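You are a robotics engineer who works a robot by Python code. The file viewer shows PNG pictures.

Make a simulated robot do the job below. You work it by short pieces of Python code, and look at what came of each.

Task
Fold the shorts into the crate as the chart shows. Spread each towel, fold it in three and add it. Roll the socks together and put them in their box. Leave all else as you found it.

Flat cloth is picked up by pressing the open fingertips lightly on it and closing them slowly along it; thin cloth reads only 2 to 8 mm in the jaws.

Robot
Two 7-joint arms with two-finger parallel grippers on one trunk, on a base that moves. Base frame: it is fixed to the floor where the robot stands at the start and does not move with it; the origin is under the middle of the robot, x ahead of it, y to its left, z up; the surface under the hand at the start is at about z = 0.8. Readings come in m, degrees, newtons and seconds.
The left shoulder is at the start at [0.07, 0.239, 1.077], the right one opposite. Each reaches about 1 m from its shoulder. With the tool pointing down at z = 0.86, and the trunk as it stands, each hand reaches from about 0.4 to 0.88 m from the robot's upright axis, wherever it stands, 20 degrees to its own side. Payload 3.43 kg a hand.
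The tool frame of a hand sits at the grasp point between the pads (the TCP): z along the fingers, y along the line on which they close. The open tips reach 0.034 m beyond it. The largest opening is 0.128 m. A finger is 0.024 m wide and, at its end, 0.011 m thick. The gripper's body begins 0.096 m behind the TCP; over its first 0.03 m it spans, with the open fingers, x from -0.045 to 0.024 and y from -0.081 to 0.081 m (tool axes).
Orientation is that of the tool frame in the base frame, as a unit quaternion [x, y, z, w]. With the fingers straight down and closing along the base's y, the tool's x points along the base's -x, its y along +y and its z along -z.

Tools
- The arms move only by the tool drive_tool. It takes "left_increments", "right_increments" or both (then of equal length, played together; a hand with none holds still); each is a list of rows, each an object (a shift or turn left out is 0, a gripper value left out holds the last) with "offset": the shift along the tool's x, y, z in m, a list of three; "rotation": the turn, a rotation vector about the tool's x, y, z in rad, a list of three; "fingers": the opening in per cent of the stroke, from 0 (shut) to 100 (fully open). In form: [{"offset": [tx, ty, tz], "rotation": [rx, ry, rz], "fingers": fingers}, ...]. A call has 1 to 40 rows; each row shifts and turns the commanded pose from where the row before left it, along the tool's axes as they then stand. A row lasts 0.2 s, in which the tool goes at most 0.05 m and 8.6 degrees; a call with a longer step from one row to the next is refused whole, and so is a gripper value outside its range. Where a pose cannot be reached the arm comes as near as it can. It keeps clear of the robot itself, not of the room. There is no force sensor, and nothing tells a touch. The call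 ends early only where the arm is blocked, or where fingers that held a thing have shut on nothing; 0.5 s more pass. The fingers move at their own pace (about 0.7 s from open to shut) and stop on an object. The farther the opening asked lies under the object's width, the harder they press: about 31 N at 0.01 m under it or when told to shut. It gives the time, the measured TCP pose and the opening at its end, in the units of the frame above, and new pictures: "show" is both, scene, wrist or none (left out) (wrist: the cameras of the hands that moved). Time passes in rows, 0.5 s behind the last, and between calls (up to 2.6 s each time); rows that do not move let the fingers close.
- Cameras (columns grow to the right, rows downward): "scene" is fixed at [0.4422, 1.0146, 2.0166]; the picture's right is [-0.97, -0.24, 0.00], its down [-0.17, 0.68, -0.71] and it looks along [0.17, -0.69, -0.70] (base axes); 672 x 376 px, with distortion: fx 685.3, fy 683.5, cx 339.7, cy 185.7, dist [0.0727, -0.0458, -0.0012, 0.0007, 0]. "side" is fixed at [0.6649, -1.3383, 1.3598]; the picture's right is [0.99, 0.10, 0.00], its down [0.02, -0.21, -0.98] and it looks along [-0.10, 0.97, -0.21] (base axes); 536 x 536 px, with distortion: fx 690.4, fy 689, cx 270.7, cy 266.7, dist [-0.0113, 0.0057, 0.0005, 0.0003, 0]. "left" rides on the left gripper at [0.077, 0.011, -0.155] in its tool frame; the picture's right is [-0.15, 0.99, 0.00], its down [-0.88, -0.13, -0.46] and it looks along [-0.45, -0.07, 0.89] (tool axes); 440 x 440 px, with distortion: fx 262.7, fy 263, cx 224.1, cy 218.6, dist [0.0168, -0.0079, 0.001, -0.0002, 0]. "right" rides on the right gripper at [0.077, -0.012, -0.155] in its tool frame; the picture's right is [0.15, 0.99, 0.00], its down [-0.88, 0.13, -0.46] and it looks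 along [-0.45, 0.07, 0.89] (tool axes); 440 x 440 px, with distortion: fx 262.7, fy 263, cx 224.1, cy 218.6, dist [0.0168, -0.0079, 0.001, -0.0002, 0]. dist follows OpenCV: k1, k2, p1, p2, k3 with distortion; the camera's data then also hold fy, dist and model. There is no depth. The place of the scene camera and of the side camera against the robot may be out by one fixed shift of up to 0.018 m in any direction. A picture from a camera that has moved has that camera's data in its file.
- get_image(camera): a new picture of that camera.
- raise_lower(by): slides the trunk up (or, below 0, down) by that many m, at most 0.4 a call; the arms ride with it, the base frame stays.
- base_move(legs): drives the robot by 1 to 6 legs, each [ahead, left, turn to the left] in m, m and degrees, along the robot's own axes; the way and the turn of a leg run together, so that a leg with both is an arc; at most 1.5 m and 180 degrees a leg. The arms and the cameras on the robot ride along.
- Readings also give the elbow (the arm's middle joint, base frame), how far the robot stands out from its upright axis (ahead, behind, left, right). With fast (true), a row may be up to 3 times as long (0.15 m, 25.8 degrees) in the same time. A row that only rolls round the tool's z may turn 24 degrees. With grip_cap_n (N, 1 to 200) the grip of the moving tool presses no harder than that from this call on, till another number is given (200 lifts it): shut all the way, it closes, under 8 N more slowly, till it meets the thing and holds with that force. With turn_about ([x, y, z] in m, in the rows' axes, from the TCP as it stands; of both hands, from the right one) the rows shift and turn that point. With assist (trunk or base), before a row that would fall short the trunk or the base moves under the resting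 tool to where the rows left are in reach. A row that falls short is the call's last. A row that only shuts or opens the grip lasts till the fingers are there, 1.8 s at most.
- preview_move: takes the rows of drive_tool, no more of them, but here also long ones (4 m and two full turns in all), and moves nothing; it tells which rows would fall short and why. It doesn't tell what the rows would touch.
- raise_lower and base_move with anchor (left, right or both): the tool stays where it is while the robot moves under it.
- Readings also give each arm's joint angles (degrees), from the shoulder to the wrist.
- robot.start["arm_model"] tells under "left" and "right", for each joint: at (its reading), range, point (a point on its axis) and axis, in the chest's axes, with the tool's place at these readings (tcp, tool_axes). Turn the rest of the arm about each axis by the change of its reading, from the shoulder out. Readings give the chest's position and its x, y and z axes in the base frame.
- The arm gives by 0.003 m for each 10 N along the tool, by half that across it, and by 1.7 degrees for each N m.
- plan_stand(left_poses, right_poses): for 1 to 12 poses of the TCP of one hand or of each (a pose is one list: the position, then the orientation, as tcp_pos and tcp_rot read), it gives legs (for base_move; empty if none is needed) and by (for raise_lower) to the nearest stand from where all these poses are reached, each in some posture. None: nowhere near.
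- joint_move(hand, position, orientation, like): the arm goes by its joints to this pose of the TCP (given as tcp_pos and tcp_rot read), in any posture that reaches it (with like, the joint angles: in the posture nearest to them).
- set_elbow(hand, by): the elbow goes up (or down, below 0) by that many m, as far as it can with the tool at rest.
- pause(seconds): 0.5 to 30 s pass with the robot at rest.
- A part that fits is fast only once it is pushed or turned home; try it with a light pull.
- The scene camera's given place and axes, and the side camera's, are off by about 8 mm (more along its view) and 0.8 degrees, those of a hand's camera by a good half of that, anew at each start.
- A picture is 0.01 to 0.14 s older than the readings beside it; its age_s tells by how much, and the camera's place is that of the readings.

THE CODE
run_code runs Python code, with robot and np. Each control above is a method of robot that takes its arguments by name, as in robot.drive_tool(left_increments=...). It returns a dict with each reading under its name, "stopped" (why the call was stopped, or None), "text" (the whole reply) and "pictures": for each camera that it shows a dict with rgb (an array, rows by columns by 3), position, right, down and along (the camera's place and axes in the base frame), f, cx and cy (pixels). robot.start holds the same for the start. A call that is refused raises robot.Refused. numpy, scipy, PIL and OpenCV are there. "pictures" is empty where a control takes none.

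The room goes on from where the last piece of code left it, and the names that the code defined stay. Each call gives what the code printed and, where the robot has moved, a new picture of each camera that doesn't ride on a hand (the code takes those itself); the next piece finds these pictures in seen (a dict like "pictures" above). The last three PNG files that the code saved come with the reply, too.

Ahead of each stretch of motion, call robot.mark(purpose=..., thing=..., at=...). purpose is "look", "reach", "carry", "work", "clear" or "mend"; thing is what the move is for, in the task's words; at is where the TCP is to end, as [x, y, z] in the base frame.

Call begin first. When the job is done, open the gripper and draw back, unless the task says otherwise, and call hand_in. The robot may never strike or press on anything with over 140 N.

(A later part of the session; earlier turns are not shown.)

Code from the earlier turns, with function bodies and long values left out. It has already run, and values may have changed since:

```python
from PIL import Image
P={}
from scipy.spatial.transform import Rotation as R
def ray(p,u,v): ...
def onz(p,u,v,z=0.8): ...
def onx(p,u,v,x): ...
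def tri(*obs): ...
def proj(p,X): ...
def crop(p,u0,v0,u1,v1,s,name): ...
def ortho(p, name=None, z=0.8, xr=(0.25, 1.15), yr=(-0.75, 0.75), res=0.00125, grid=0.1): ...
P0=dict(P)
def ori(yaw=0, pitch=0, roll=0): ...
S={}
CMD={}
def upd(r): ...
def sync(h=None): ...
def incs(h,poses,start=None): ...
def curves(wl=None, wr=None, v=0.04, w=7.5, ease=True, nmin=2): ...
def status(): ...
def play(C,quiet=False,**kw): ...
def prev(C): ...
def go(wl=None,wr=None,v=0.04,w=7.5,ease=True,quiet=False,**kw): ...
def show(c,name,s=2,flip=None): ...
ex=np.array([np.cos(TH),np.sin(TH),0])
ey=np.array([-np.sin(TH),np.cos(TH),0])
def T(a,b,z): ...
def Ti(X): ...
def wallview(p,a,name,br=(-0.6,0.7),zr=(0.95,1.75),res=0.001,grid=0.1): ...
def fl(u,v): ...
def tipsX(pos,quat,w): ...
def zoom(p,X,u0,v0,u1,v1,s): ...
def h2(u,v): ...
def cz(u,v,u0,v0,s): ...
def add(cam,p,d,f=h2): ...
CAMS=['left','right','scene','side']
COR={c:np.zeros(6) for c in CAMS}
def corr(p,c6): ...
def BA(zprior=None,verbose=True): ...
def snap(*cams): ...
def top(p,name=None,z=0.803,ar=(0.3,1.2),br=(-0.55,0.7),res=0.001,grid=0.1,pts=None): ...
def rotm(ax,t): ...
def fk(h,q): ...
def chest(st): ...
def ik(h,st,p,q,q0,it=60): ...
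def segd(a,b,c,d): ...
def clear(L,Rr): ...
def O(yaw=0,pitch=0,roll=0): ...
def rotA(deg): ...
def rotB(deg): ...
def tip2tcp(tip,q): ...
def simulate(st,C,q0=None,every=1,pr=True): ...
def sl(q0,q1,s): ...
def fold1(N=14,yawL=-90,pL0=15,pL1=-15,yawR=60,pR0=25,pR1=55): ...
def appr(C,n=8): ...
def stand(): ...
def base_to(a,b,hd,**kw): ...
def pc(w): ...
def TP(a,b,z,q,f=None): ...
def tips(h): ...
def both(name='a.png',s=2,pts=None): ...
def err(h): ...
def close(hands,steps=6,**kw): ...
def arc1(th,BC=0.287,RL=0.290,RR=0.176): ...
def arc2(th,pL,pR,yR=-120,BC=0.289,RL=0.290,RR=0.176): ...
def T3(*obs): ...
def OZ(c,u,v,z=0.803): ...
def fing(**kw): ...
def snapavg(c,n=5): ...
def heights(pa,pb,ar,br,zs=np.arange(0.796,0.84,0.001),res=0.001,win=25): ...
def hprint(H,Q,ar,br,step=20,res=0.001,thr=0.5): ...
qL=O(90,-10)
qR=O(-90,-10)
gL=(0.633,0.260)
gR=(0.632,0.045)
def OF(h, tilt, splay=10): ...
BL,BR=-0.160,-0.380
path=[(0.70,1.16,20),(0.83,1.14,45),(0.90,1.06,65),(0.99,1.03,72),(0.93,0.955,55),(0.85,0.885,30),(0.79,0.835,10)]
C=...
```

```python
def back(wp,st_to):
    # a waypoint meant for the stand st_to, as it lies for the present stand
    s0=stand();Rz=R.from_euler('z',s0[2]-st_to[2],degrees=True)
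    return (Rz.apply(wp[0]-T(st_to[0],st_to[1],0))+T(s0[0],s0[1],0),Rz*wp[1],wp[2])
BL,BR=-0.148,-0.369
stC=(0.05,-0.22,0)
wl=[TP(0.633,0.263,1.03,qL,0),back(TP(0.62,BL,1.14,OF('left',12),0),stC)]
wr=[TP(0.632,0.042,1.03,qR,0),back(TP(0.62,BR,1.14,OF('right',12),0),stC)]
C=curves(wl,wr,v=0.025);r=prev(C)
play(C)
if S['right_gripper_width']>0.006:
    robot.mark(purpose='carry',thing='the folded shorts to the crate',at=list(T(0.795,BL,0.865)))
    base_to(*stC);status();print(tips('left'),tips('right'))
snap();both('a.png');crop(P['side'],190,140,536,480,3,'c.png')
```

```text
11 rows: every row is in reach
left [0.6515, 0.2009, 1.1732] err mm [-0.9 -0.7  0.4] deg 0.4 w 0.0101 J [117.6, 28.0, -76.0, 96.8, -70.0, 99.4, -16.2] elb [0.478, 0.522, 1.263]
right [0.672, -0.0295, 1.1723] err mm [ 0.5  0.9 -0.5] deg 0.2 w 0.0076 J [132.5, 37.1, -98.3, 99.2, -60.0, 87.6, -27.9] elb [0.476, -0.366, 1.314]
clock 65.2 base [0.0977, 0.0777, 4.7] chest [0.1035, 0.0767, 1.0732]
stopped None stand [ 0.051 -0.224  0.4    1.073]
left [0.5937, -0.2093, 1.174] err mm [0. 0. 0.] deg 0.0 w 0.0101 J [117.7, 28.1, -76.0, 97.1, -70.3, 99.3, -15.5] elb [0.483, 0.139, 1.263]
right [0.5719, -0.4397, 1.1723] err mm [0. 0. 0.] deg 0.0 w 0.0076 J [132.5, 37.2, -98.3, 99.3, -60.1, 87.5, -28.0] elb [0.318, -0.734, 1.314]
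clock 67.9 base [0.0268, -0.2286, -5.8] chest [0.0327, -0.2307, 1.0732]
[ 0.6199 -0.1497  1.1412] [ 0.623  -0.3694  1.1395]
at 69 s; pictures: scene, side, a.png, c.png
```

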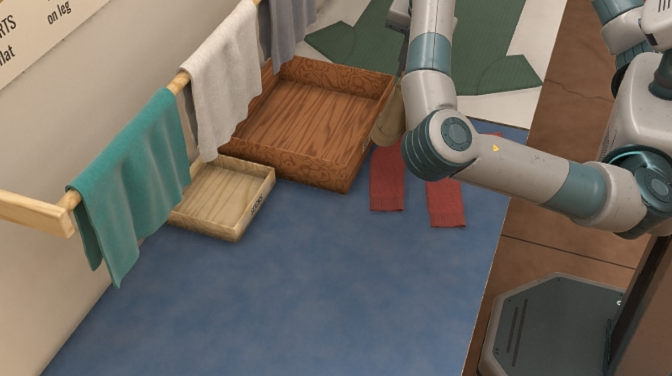

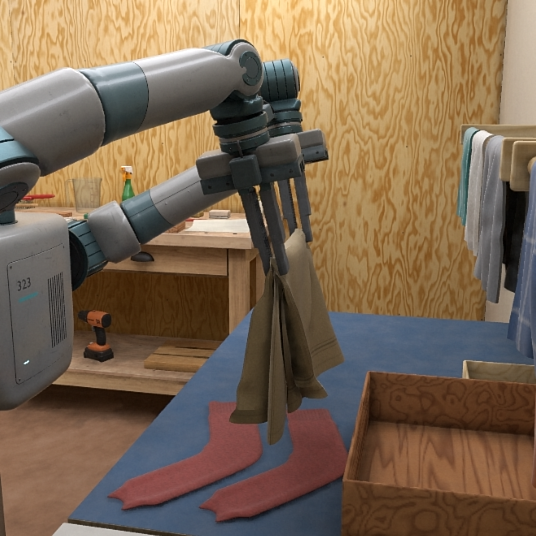

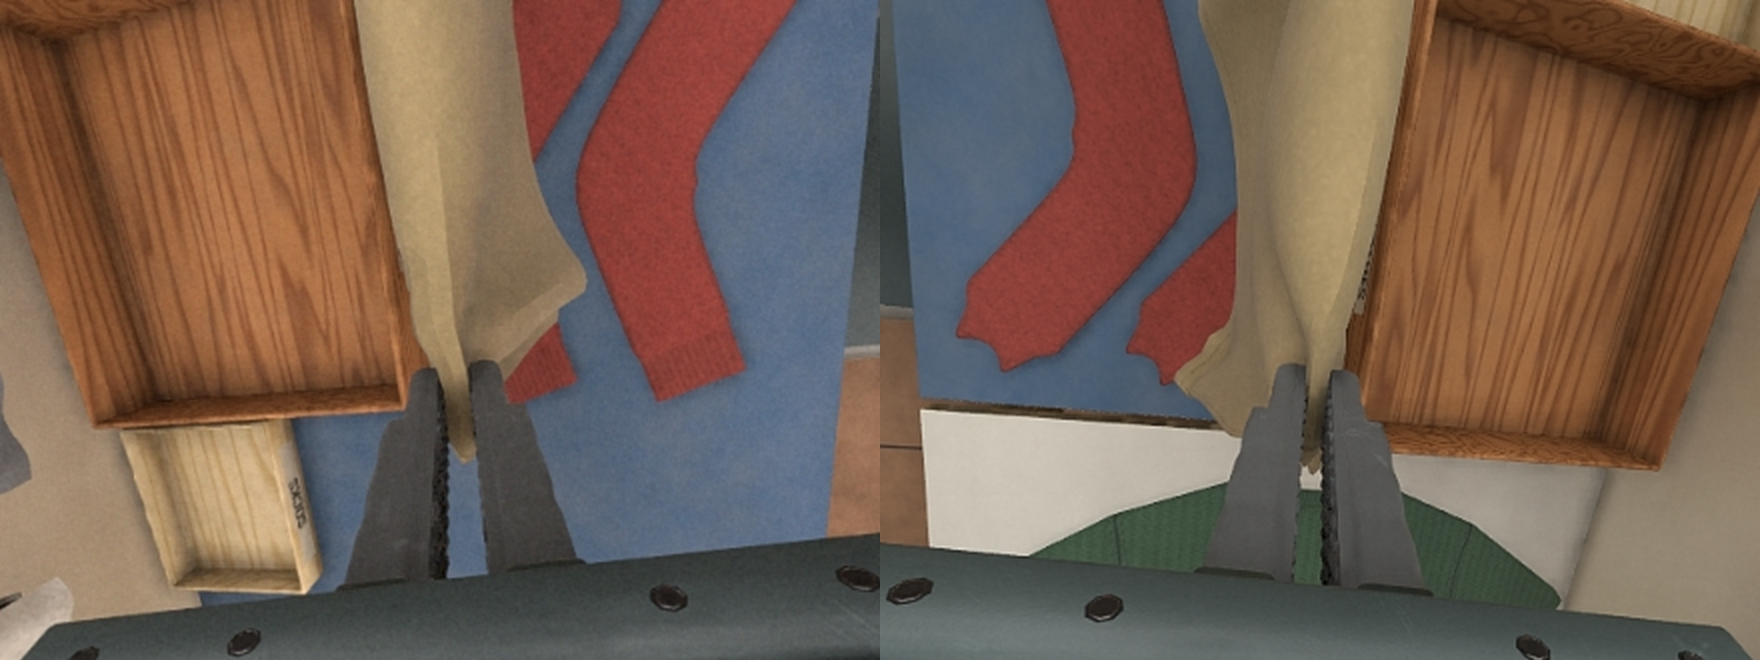

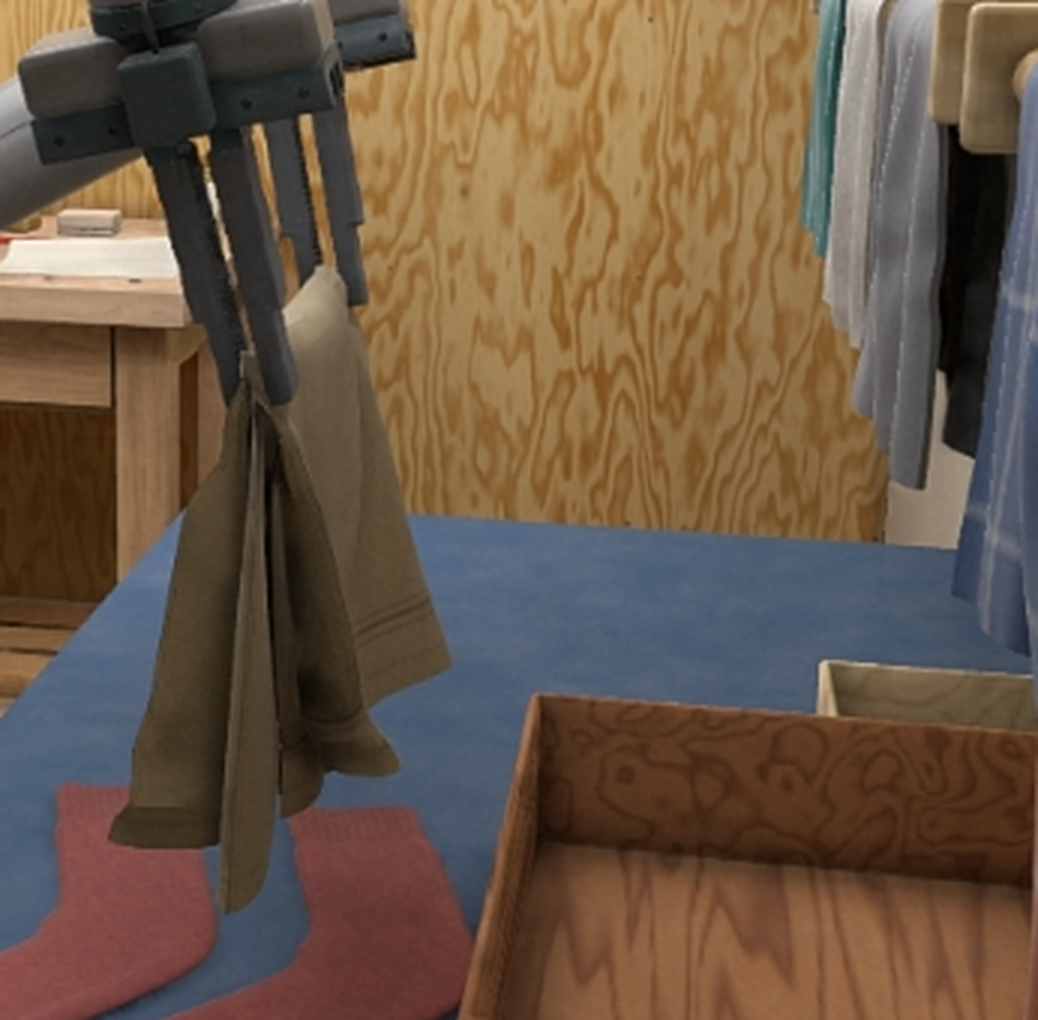

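```python
def onb(c,u,v,b):
    o,d=ray(P[c] if isinstance(c,str) else c,u,v);return Ti(o+d*(b-o@ey)/(d@ey))
def ona(c,u,v,a):
    o,d=ray(P[c] if isinstance(c,str) else c,u,v);return Ti(o+d*(a-o@ex)/(d@ex))
print('lowest',onb('side',*cz(228,912,190,140,3),-0.43),'flare',T3((P['side'],*cz(108,840,190,140,3)),(P['right'],*h2(1175-880,378))))
print('waist fold corner',onb('side',*cz(453,663,190,140,3),-0.13))
print('gray low right',onb('side',*cz(922,489,190,140,3),-0.385),onb('side',*cz(892,486,190,140,3),-0.33),'left',onb('side',*cz(856,410,190,140,3),-0.13))
print('crate',T3((P['left'],*h2(95,428)),(P['scene'],218,147)),Ti(onz(P['left'],*h2(95,428),0.899)),Ti(onz(P['left'],*h2(408,410),0.899)),Ti(onz(P['right'],*h2(1660-880,470),0.899)))
print('floor',Ti(onz(P['left'],*h2(152,403),0.806)),Ti(onz(P['right'],*h2(1598-880,440),0.806)),T3((P['right'],*h2(1598-880,440)),(P['scene'],279,79)))
path=[(0.72,1.16,30),(0.82,1.15,52),(0.865,1.085,68),(0.93,1.055,74)]
C=curves([TP(a,BL,z,OF('left',t),0) for a,z,t in path],[TP(a,BR,z,OF('right',t),0) for a,z,t in path],v=0.025,w=5);r=prev(C)
```

```text
lowest [ 0.6205 -0.43    0.9178] flare (array([ 0.5644, -0.4111,  0.9381]), [0.0042, 0.0042])
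waist fold corner [ 0.688  -0.13    0.9312]
gray low right [ 0.9078 -0.385   1.1189] [ 0.9016 -0.33    1.1047] left [ 0.9018 -0.13    1.0925]
crate (array([ 1.0839, -0.0786,  0.8776]), [0.0174, 0.0174]) [ 1.0844 -0.0858  0.899 ] [ 0.7299 -0.0819  0.899 ] [ 1.0821 -0.4714  0.899 ]
floor [ 1.0944 -0.0897  0.806 ] [ 1.079  -0.4679  0.806 ] (array([ 1.0826, -0.4689,  0.8029]), [0.0004, 0.0004])
16 rows: every row is in reach
at 72 s; pictures: scene, side
```

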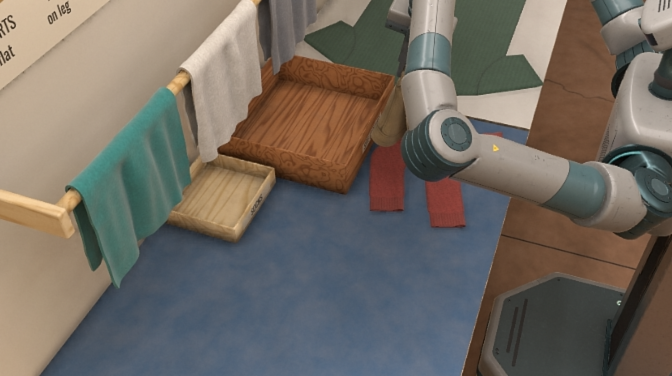

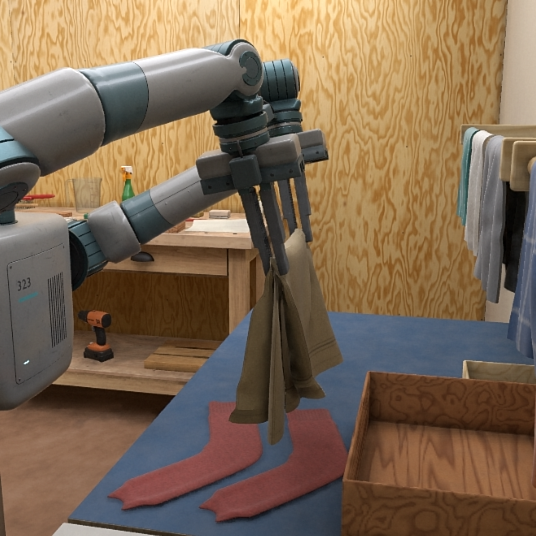

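```python
path=[(0.72,1.15,28),(0.81,1.14,48),(0.86,1.08,64),(0.93,1.045,74)]
C=curves([TP(a,BL,z,OF('left',t),0) for a,z,t in path],[TP(a,BR,z,OF('right',t),0) for a,z,t in path],v=0.025,w=5)
play(C);snap();both('a.png');crop(P['side'],236,140,536,500,3,'c.png');crop(P['scene'],170,0,440,210,4,'b.png')
```

```text
left [0.877, -0.2379, 1.0541] err mm [-0.2  0.3 -0.1] deg 0.1 w 0.0101 J [94.4, 29.2, -89.0, 96.8, -156.0, 59.2, -9.9] elb [0.528, 0.141, 1.104]
right [0.852, -0.4686, 1.0545] err mm [-0.1  1.1  0.3] deg 0.4 w 0.0067 J [105.6, 36.4, -105.5, 99.5, -154.7, 50.0, -0.4] elb [0.401, -0.738, 1.163]
clock 76.2 base [0.0267, -0.2286, -5.8] chest [0.0338, -0.2301, 1.073]
at 77 s; pictures: scene, side, a.png, c.png, b.png
```

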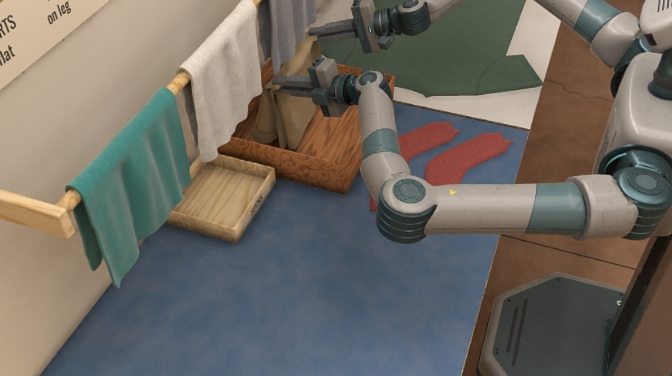

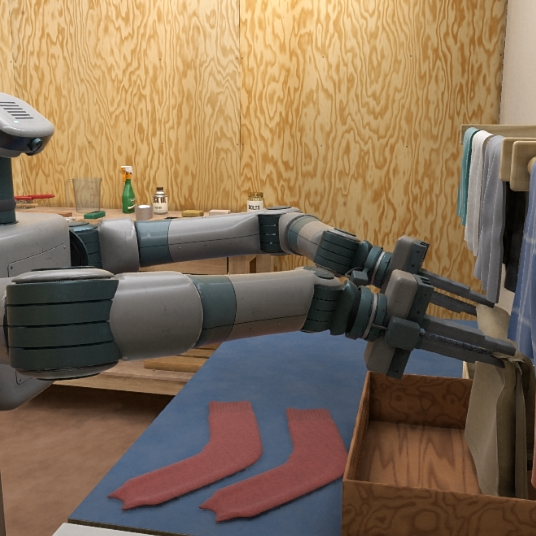

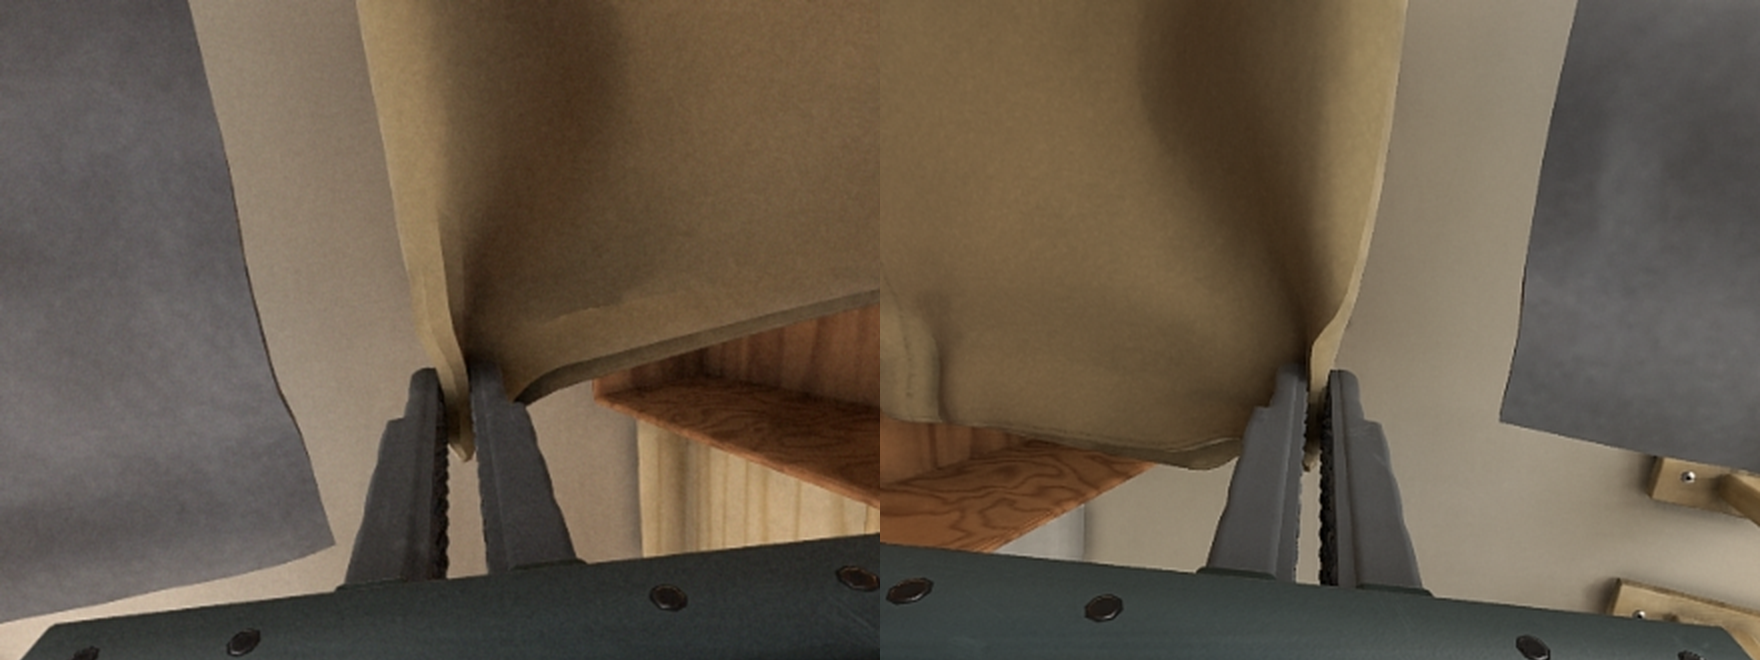

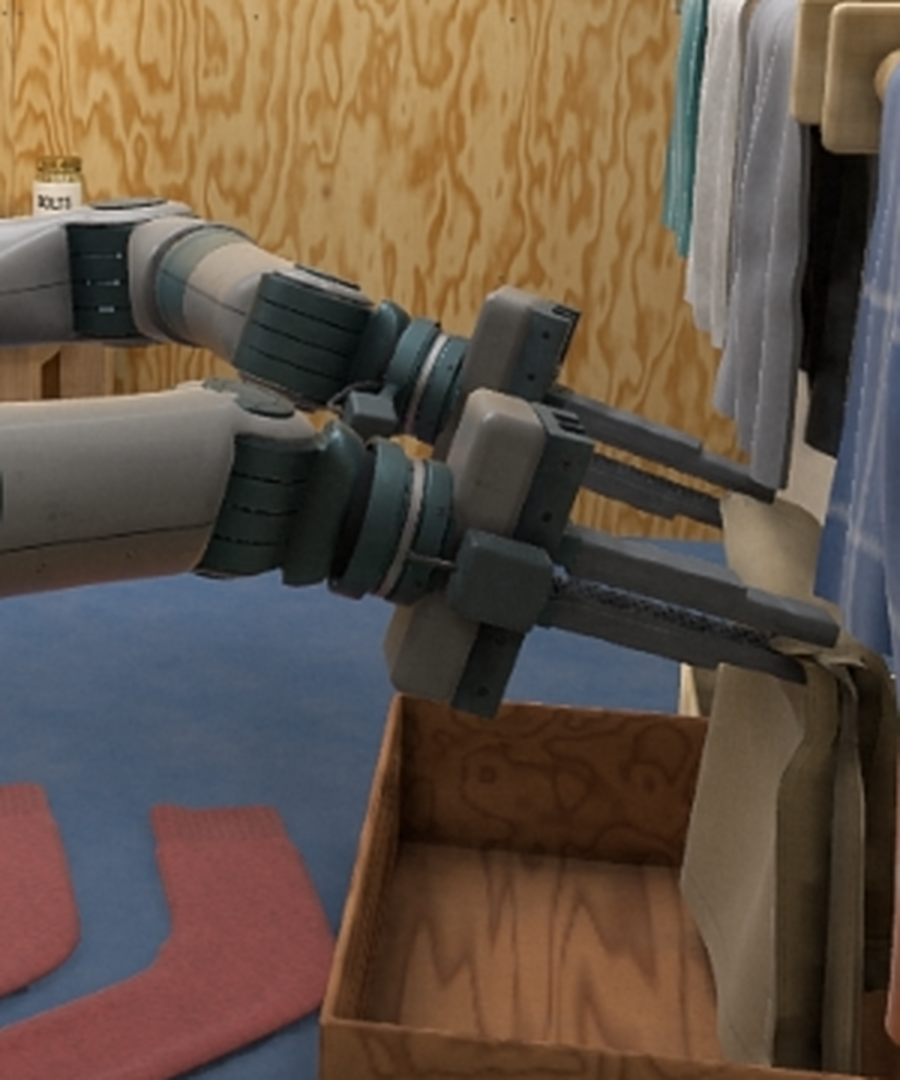

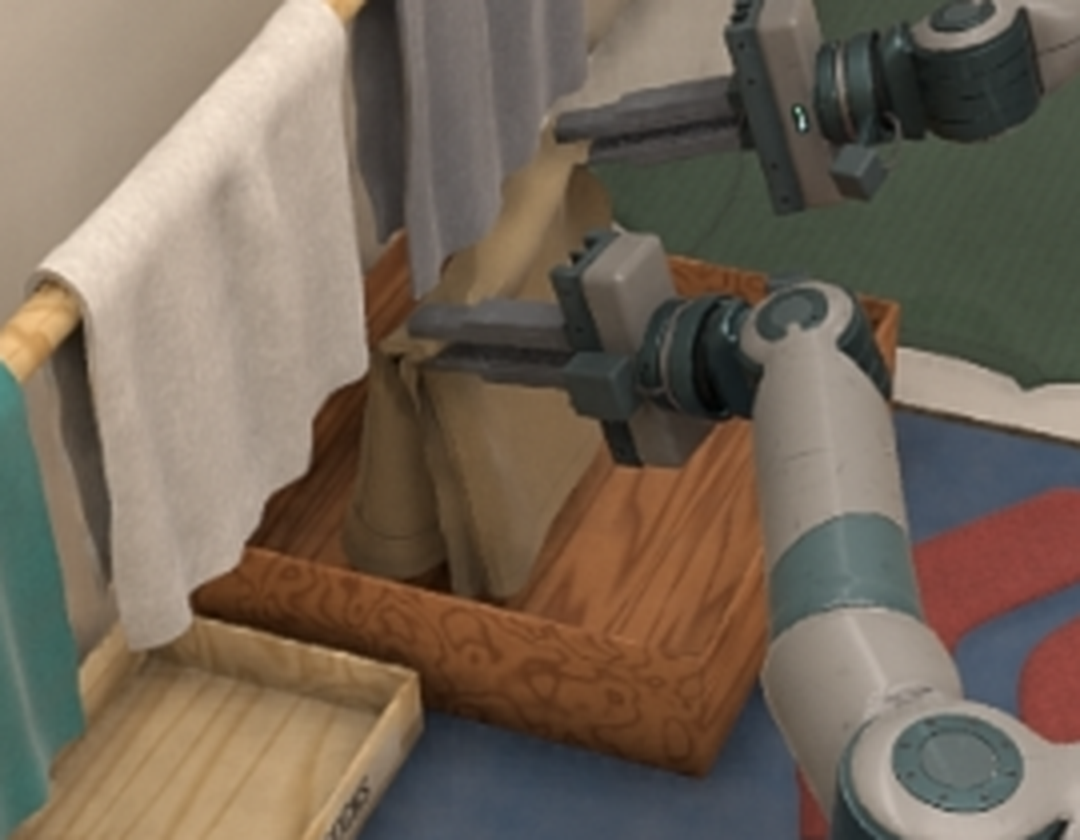

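```python
path0=[(1.018,1.037,77)]
path=[(0.988,1.014,76),(0.948,0.995,72),(0.90,0.958,60),(0.855,0.912,42)]
mk=lambda path:curves([TP(a,BL,z,OF('left',t),0) for a,z,t in path],[TP(a,BR,z,OF('right',t),0) for a,z,t in path],v=0.025,w=5)
C=mk(path0+path);r=prev(C)
if 'every row' in r['text']:
    play(C);snap();both('a.png');crop(P['side'],236,140,536,500,3,'c.png');crop(P['scene'],170,0,440,210,4,'b.png')
```

```text
14 rows: every row is in reach
left [0.8124, -0.2308, 0.937] err mm [0.  0.4 0.1] deg 0.3 w 0.0101 J [94.9, 29.2, -91.2, 96.5, -122.3, 65.4, -18.9] elb [0.528, 0.141, 1.106]
right [0.7874, -0.4617, 0.9374] err mm [0.2 0.9 0.5] deg 0.3 w 0.0064 J [109.5, 35.0, -113.1, 99.2, -115.3, 50.0, -15.5] elb [0.401, -0.73, 1.184]
clock 82.8 base [0.0267, -0.2286, -5.8] chest [0.0337, -0.2301, 1.073]
at 83 s; pictures: scene, side, a.png, c.png, b.png
```

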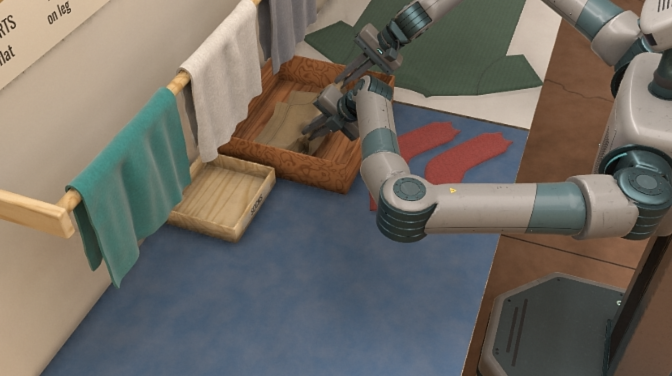

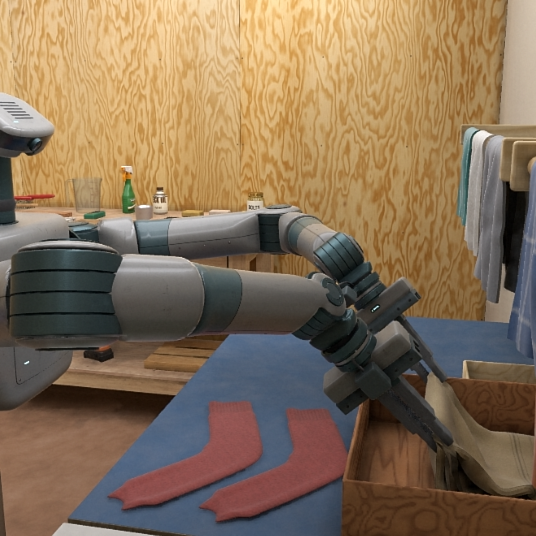

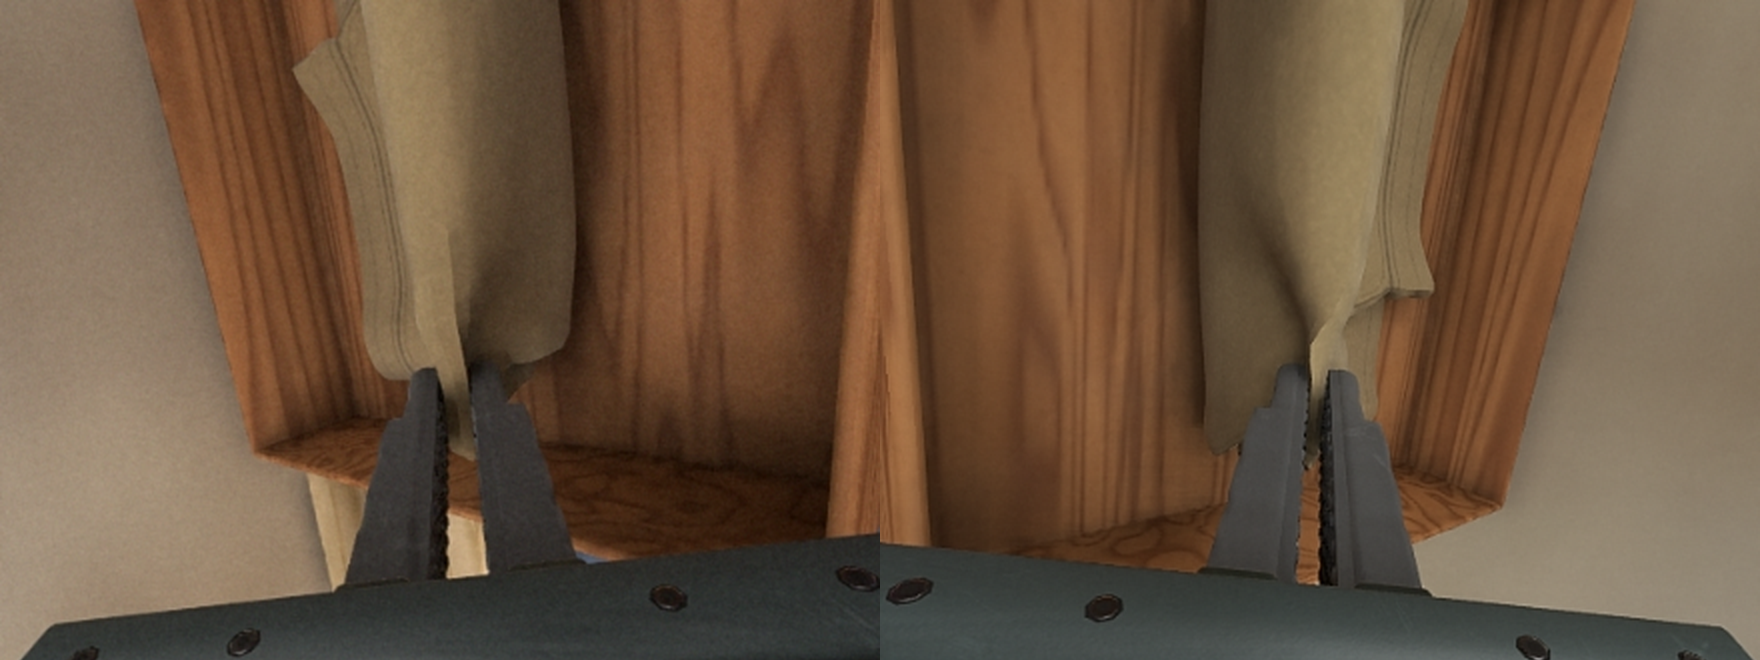

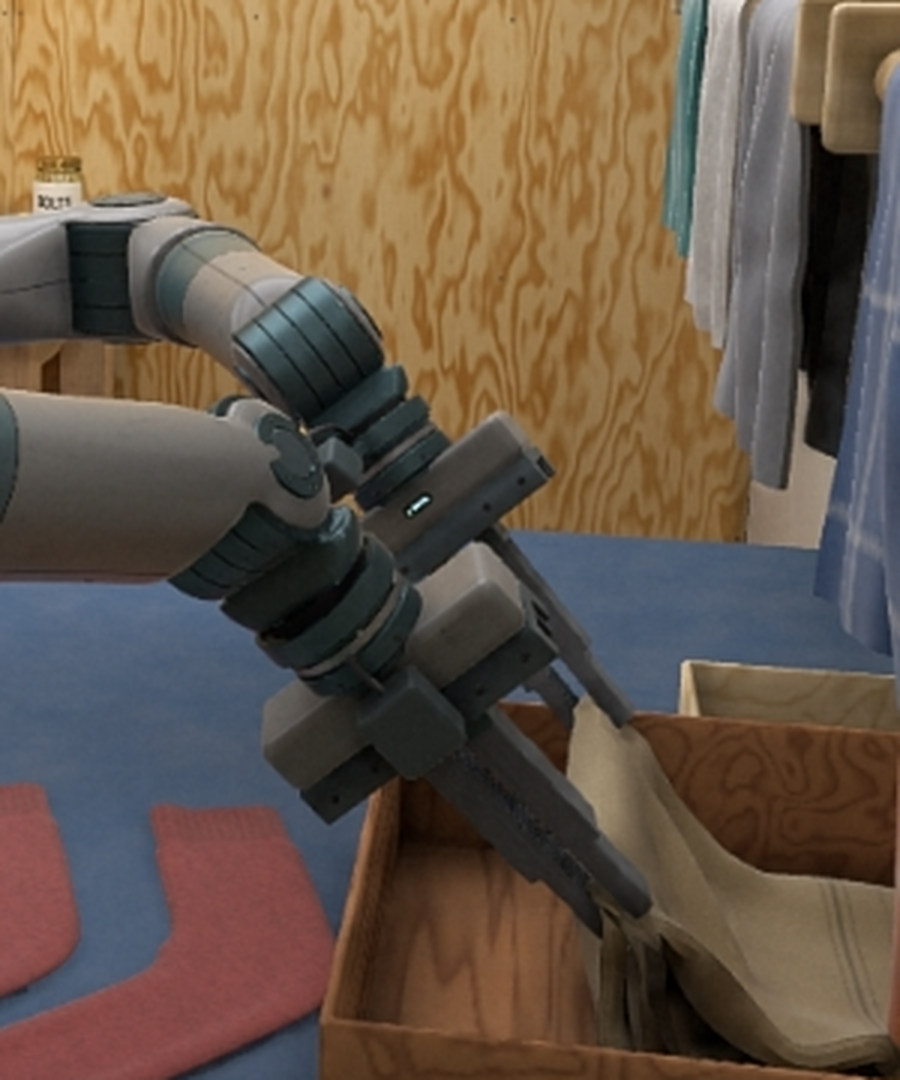

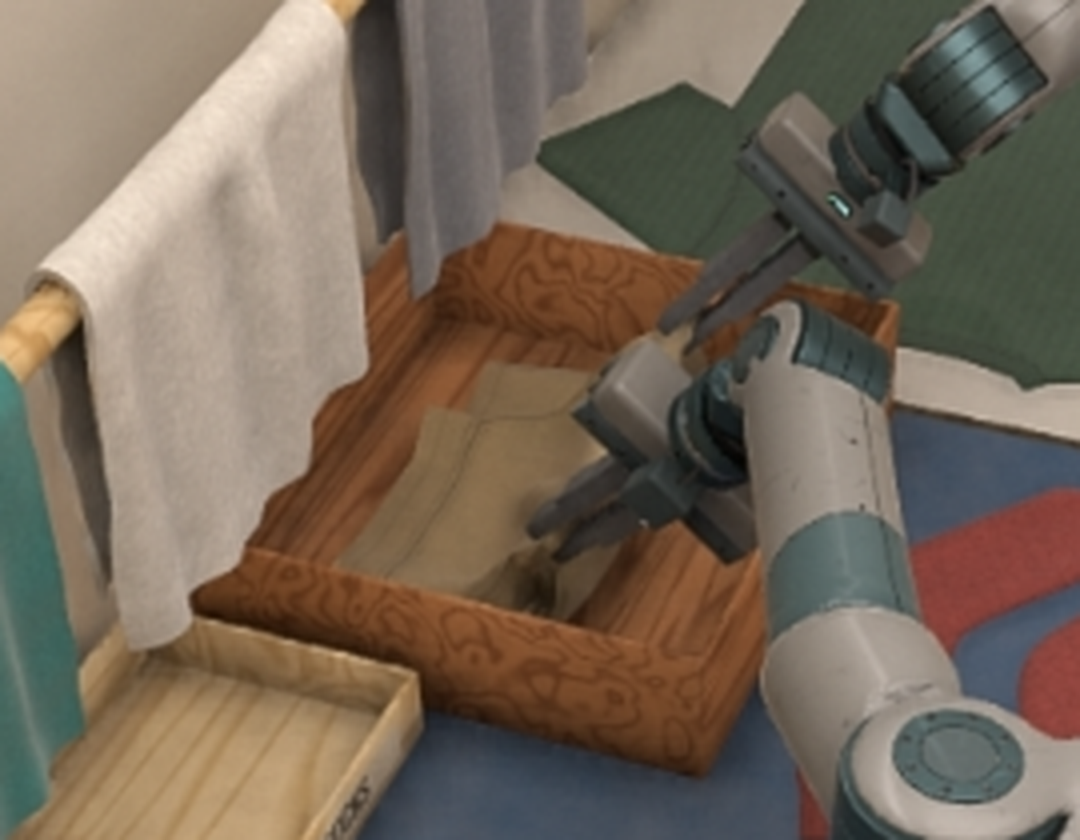

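```python
C=mk([(0.815,0.868,24),(0.792,0.838,13)]);r=prev(C)
play(C);snap();both('a.png');crop(P['scene'],170,0,440,210,4,'b.png')
```

```text
7 rows: every row is in reach
left [0.7645, -0.2251, 0.8703] err mm [-0.   0.9 -0.3] deg 0.4 w 0.0101 J [92.2, 25.2, -89.3, 83.7, -93.9, 76.1, -32.4] elb [0.537, 0.113, 1.089]
right [0.7396, -0.4567, 0.871] err mm [0.2 0.7 0.4] deg 0.2 w 0.0062 J [104.9, 31.2, -110.4, 86.7, -81.1, 62.4, -37.4] elb [0.424, -0.707, 1.161]
clock 84.9 base [0.0267, -0.2286, -5.8] chest [0.034, -0.2301, 1.073]
at 85 s; pictures: scene, side, a.png, b.png
```

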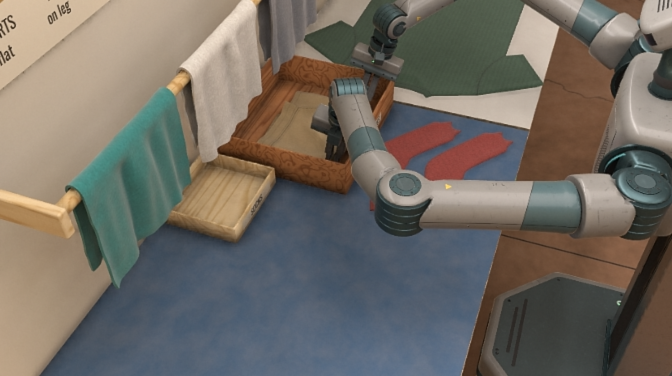

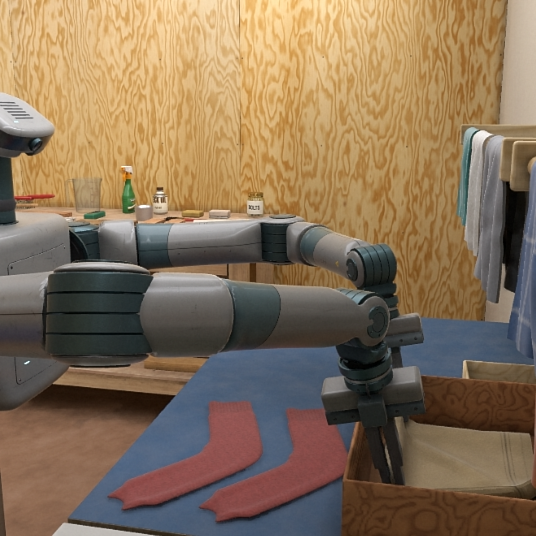

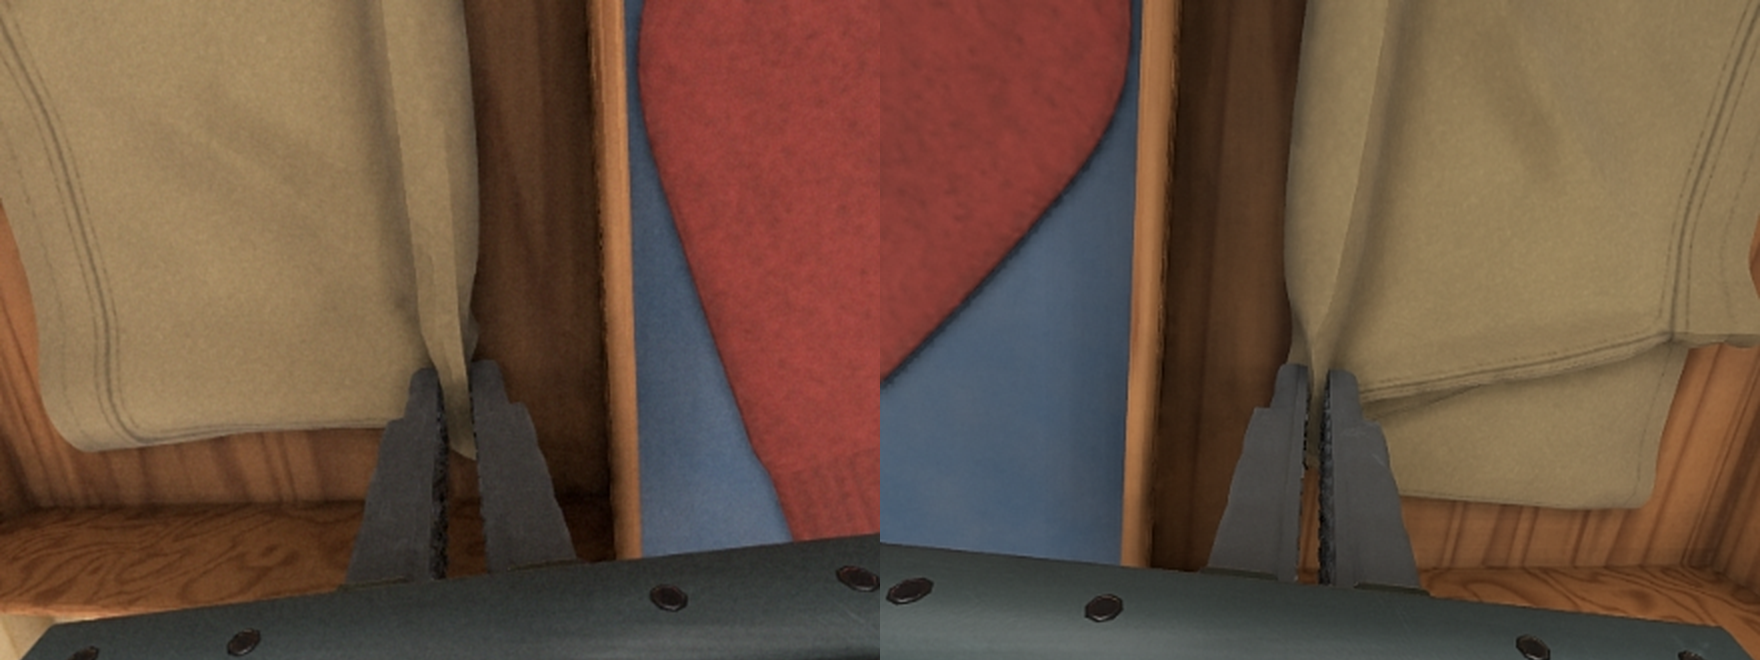

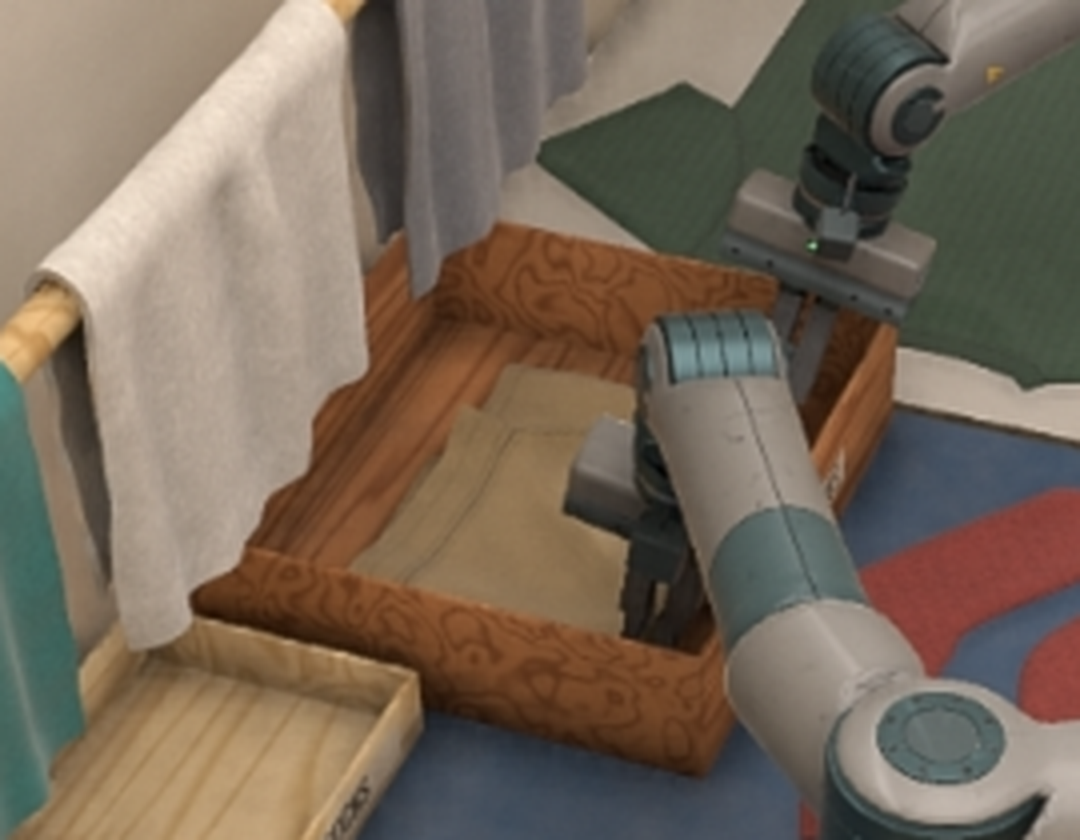

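```python
robot.mark(purpose='clear',thing='the shorts',at=list(T(0.77,BL,1.01)))
fing(left=24,right=24)
path=[(0.778,0.853,2),(0.772,0.885,-2),(0.785,0.98,8)]
go([TP(a,BL,z,OF('left',t),f) for (a,z,t),f in zip(path,(24,24,45))],[TP(a,BR,z,OF('right',t),f) for (a,z,t),f in zip(path,(24,24,45))],v=0.025,w=5)
V4={c:snapavg(c) for c in CAMS};both('a.png');crop(P['scene'],170,0,440,210,4,'b.png')
kw=dict(ar=(0.7,1.12),br=(-0.5,-0.05),res=0.0006,grid=0.05,z=0.815)
Image.fromarray(np.hstack([top(P['left'],**kw),top(P['right'],**kw)])).save('c.png')
```

```text
left [0.7606, -0.2247, 1.0125] err mm [ 0.2  0.8 -0.7] deg 0.1 w 0.058 J [103.1, 21.4, -85.4, 73.7, -81.4, 89.4, -37.5] elb [0.533, 0.087, 1.169]
right [0.7356, -0.4565, 1.0129] err mm [ 0.3  0.5 -0.3] deg 0.1 w 0.0577 J [114.5, 28.1, -106.2, 76.7, -67.2, 78.3, -44.8] elb [0.415, -0.685, 1.228]
clock 92.7 base [0.0267, -0.2286, -5.8] chest [0.0339, -0.2301, 1.0731]
at 93 s; pictures: scene, side, a.png, b.png, c.png
```

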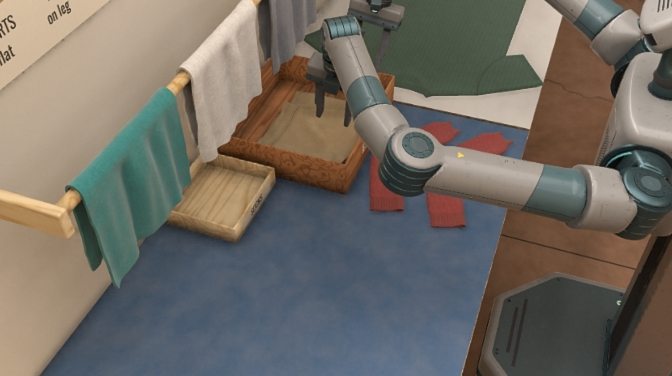

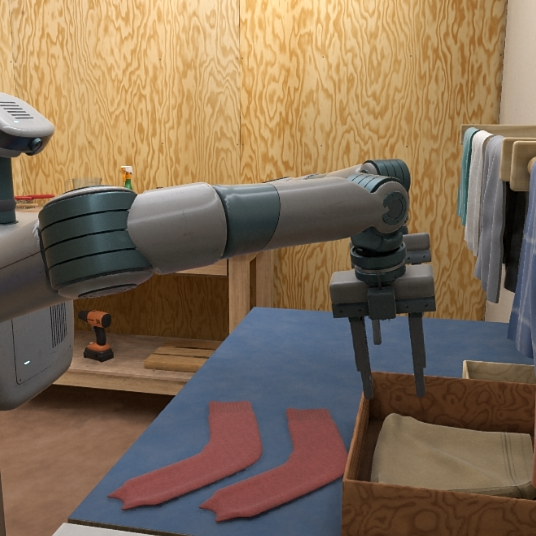

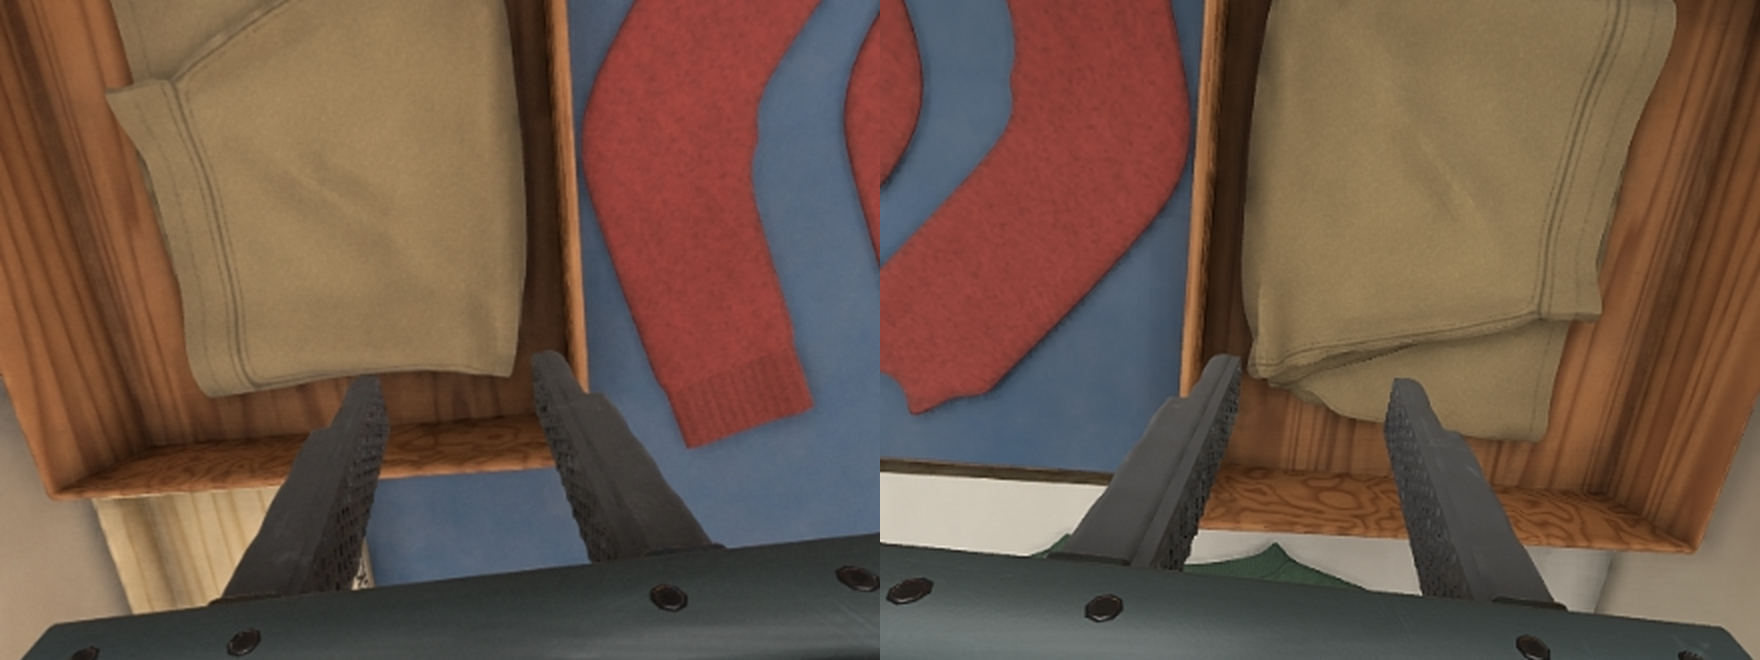

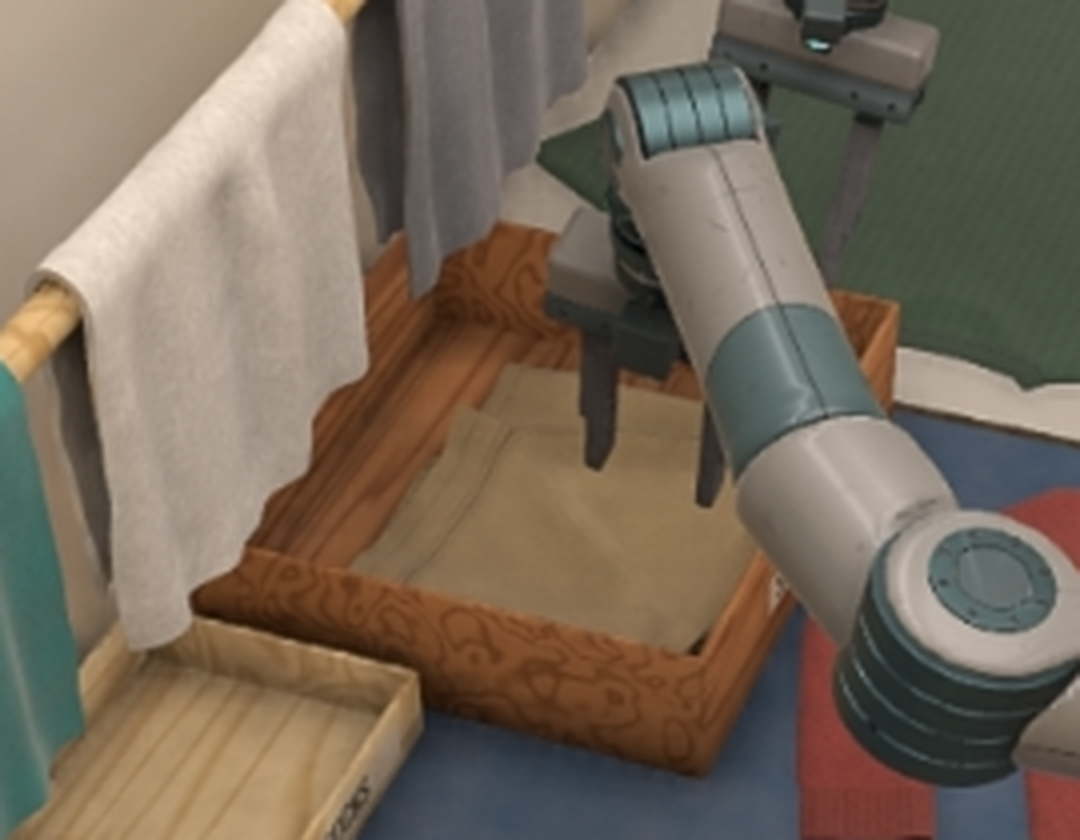

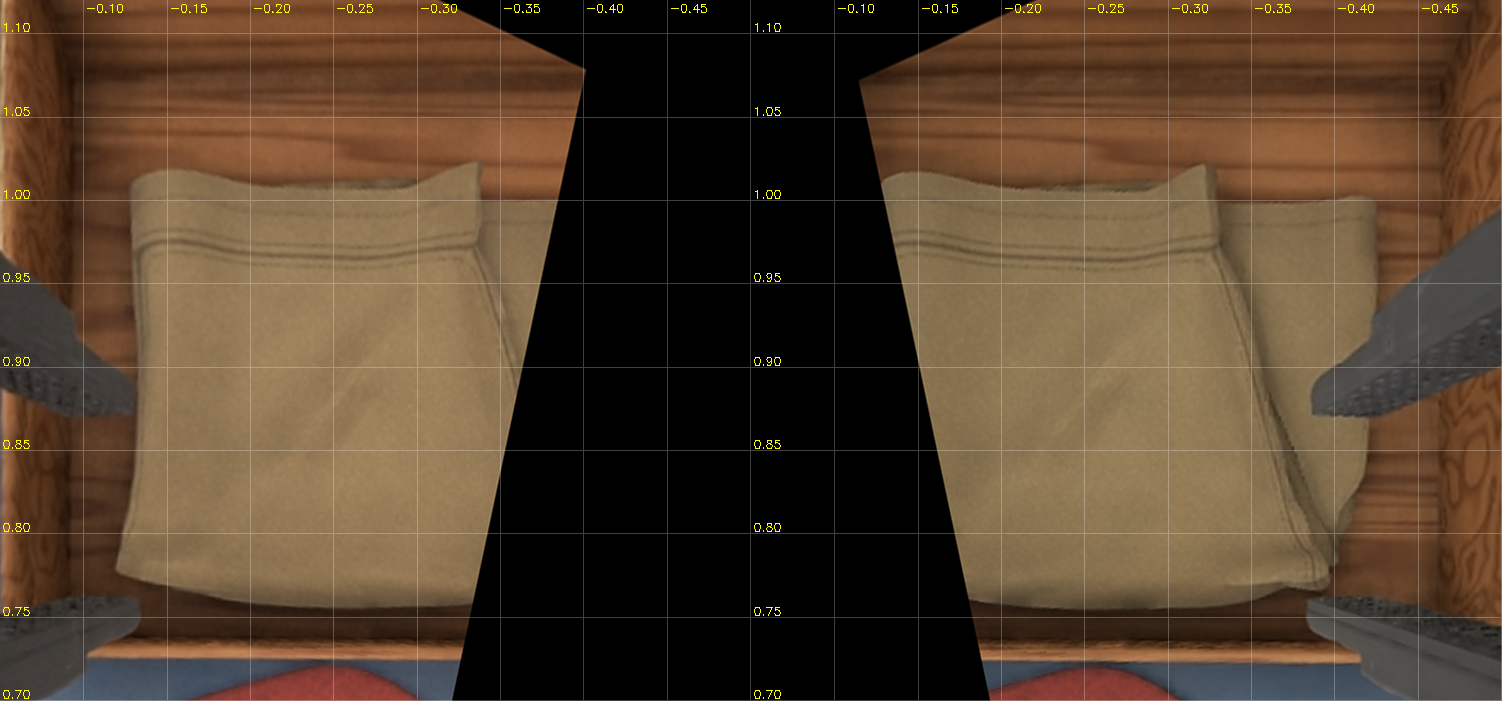

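```python
ar=(0.74,1.06);br=(-0.46,-0.10)
H,Q=heights(V4['left'],V4['right'],ar,br,zs=np.arange(0.796,0.87,0.001));hprint(H,Q,ar,br,thr=0.4)
crop(P['side'],360,390,536,520,7,'a.png');crop(P['right'],170,100,400,280,6,'b.png')
```

```text
-0.11 -0.13 -0.15 -0.17 -0.19 -0.21 -0.23 -0.25 -0.27 -0.29 -0.31 -0.33 -0.35 -0.37 -0.39 -0.41 -0.43 -0.45
 1.05     .    -3     7    34    35    57     5     5     4     4     3     3     2     2     .     .     .     .
 1.03     .     .    22    38    41     5    22     5    22    21    21    21    19     4     .     .     .     .
 1.01     5    16     6    37    33    32    46    16    31    46    37    45    45     5     .     .     .     .
 0.99    -3     3    25    41    38    20    61    18    18    19    -3    46    48     .     .     .     .     .
 0.97    -4     .     4    37    35    49    69    47    47    -2    -3    31    36     .     .     .     .     .
 0.95     6     .     4    35    37    47    61    59    20    16    29    32    27     .     .     .     .     .
 0.93     .     .    -4     .    49    57    62    68    20    22    25    33     .     .     .     .     .     .
 0.91     .     .     .     .    19    17    18    21    25    23    19    33     .     .     .     .     .     .
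 0.89     .     .     .     .    18    17    19    23    24    20    18    17    44    28     .     .     .     .
 0.87     .     .     .     .    19    18    21    23    20    18    17    18     .     .     .     .     .     .
 0.85     .     .     .     .    20    21    23    18    17    17    17    17     .     .     .     .     .     .
 0.83     .     .     .     .    19    21    20    17    17    18    17    33     .     .     .     .     .     .
 0.81     .     .     .    69     .    21    19    19    19    19    19     .     .     .     .     .     .     .
 0.79     .     .     .     .     .    26    25    24    25    24    25     .     .     .     .     .     .     .
 0.77     .     .     .     .    11    26     9    26    69    -4    -4    -4     .     .     .     .     .     .
 0.75     .     .    -2    18    22    28    40    46     3    -4    -4    -4     .     .     .     .     .     .
at 93 s; pictures: a.png, b.png
```

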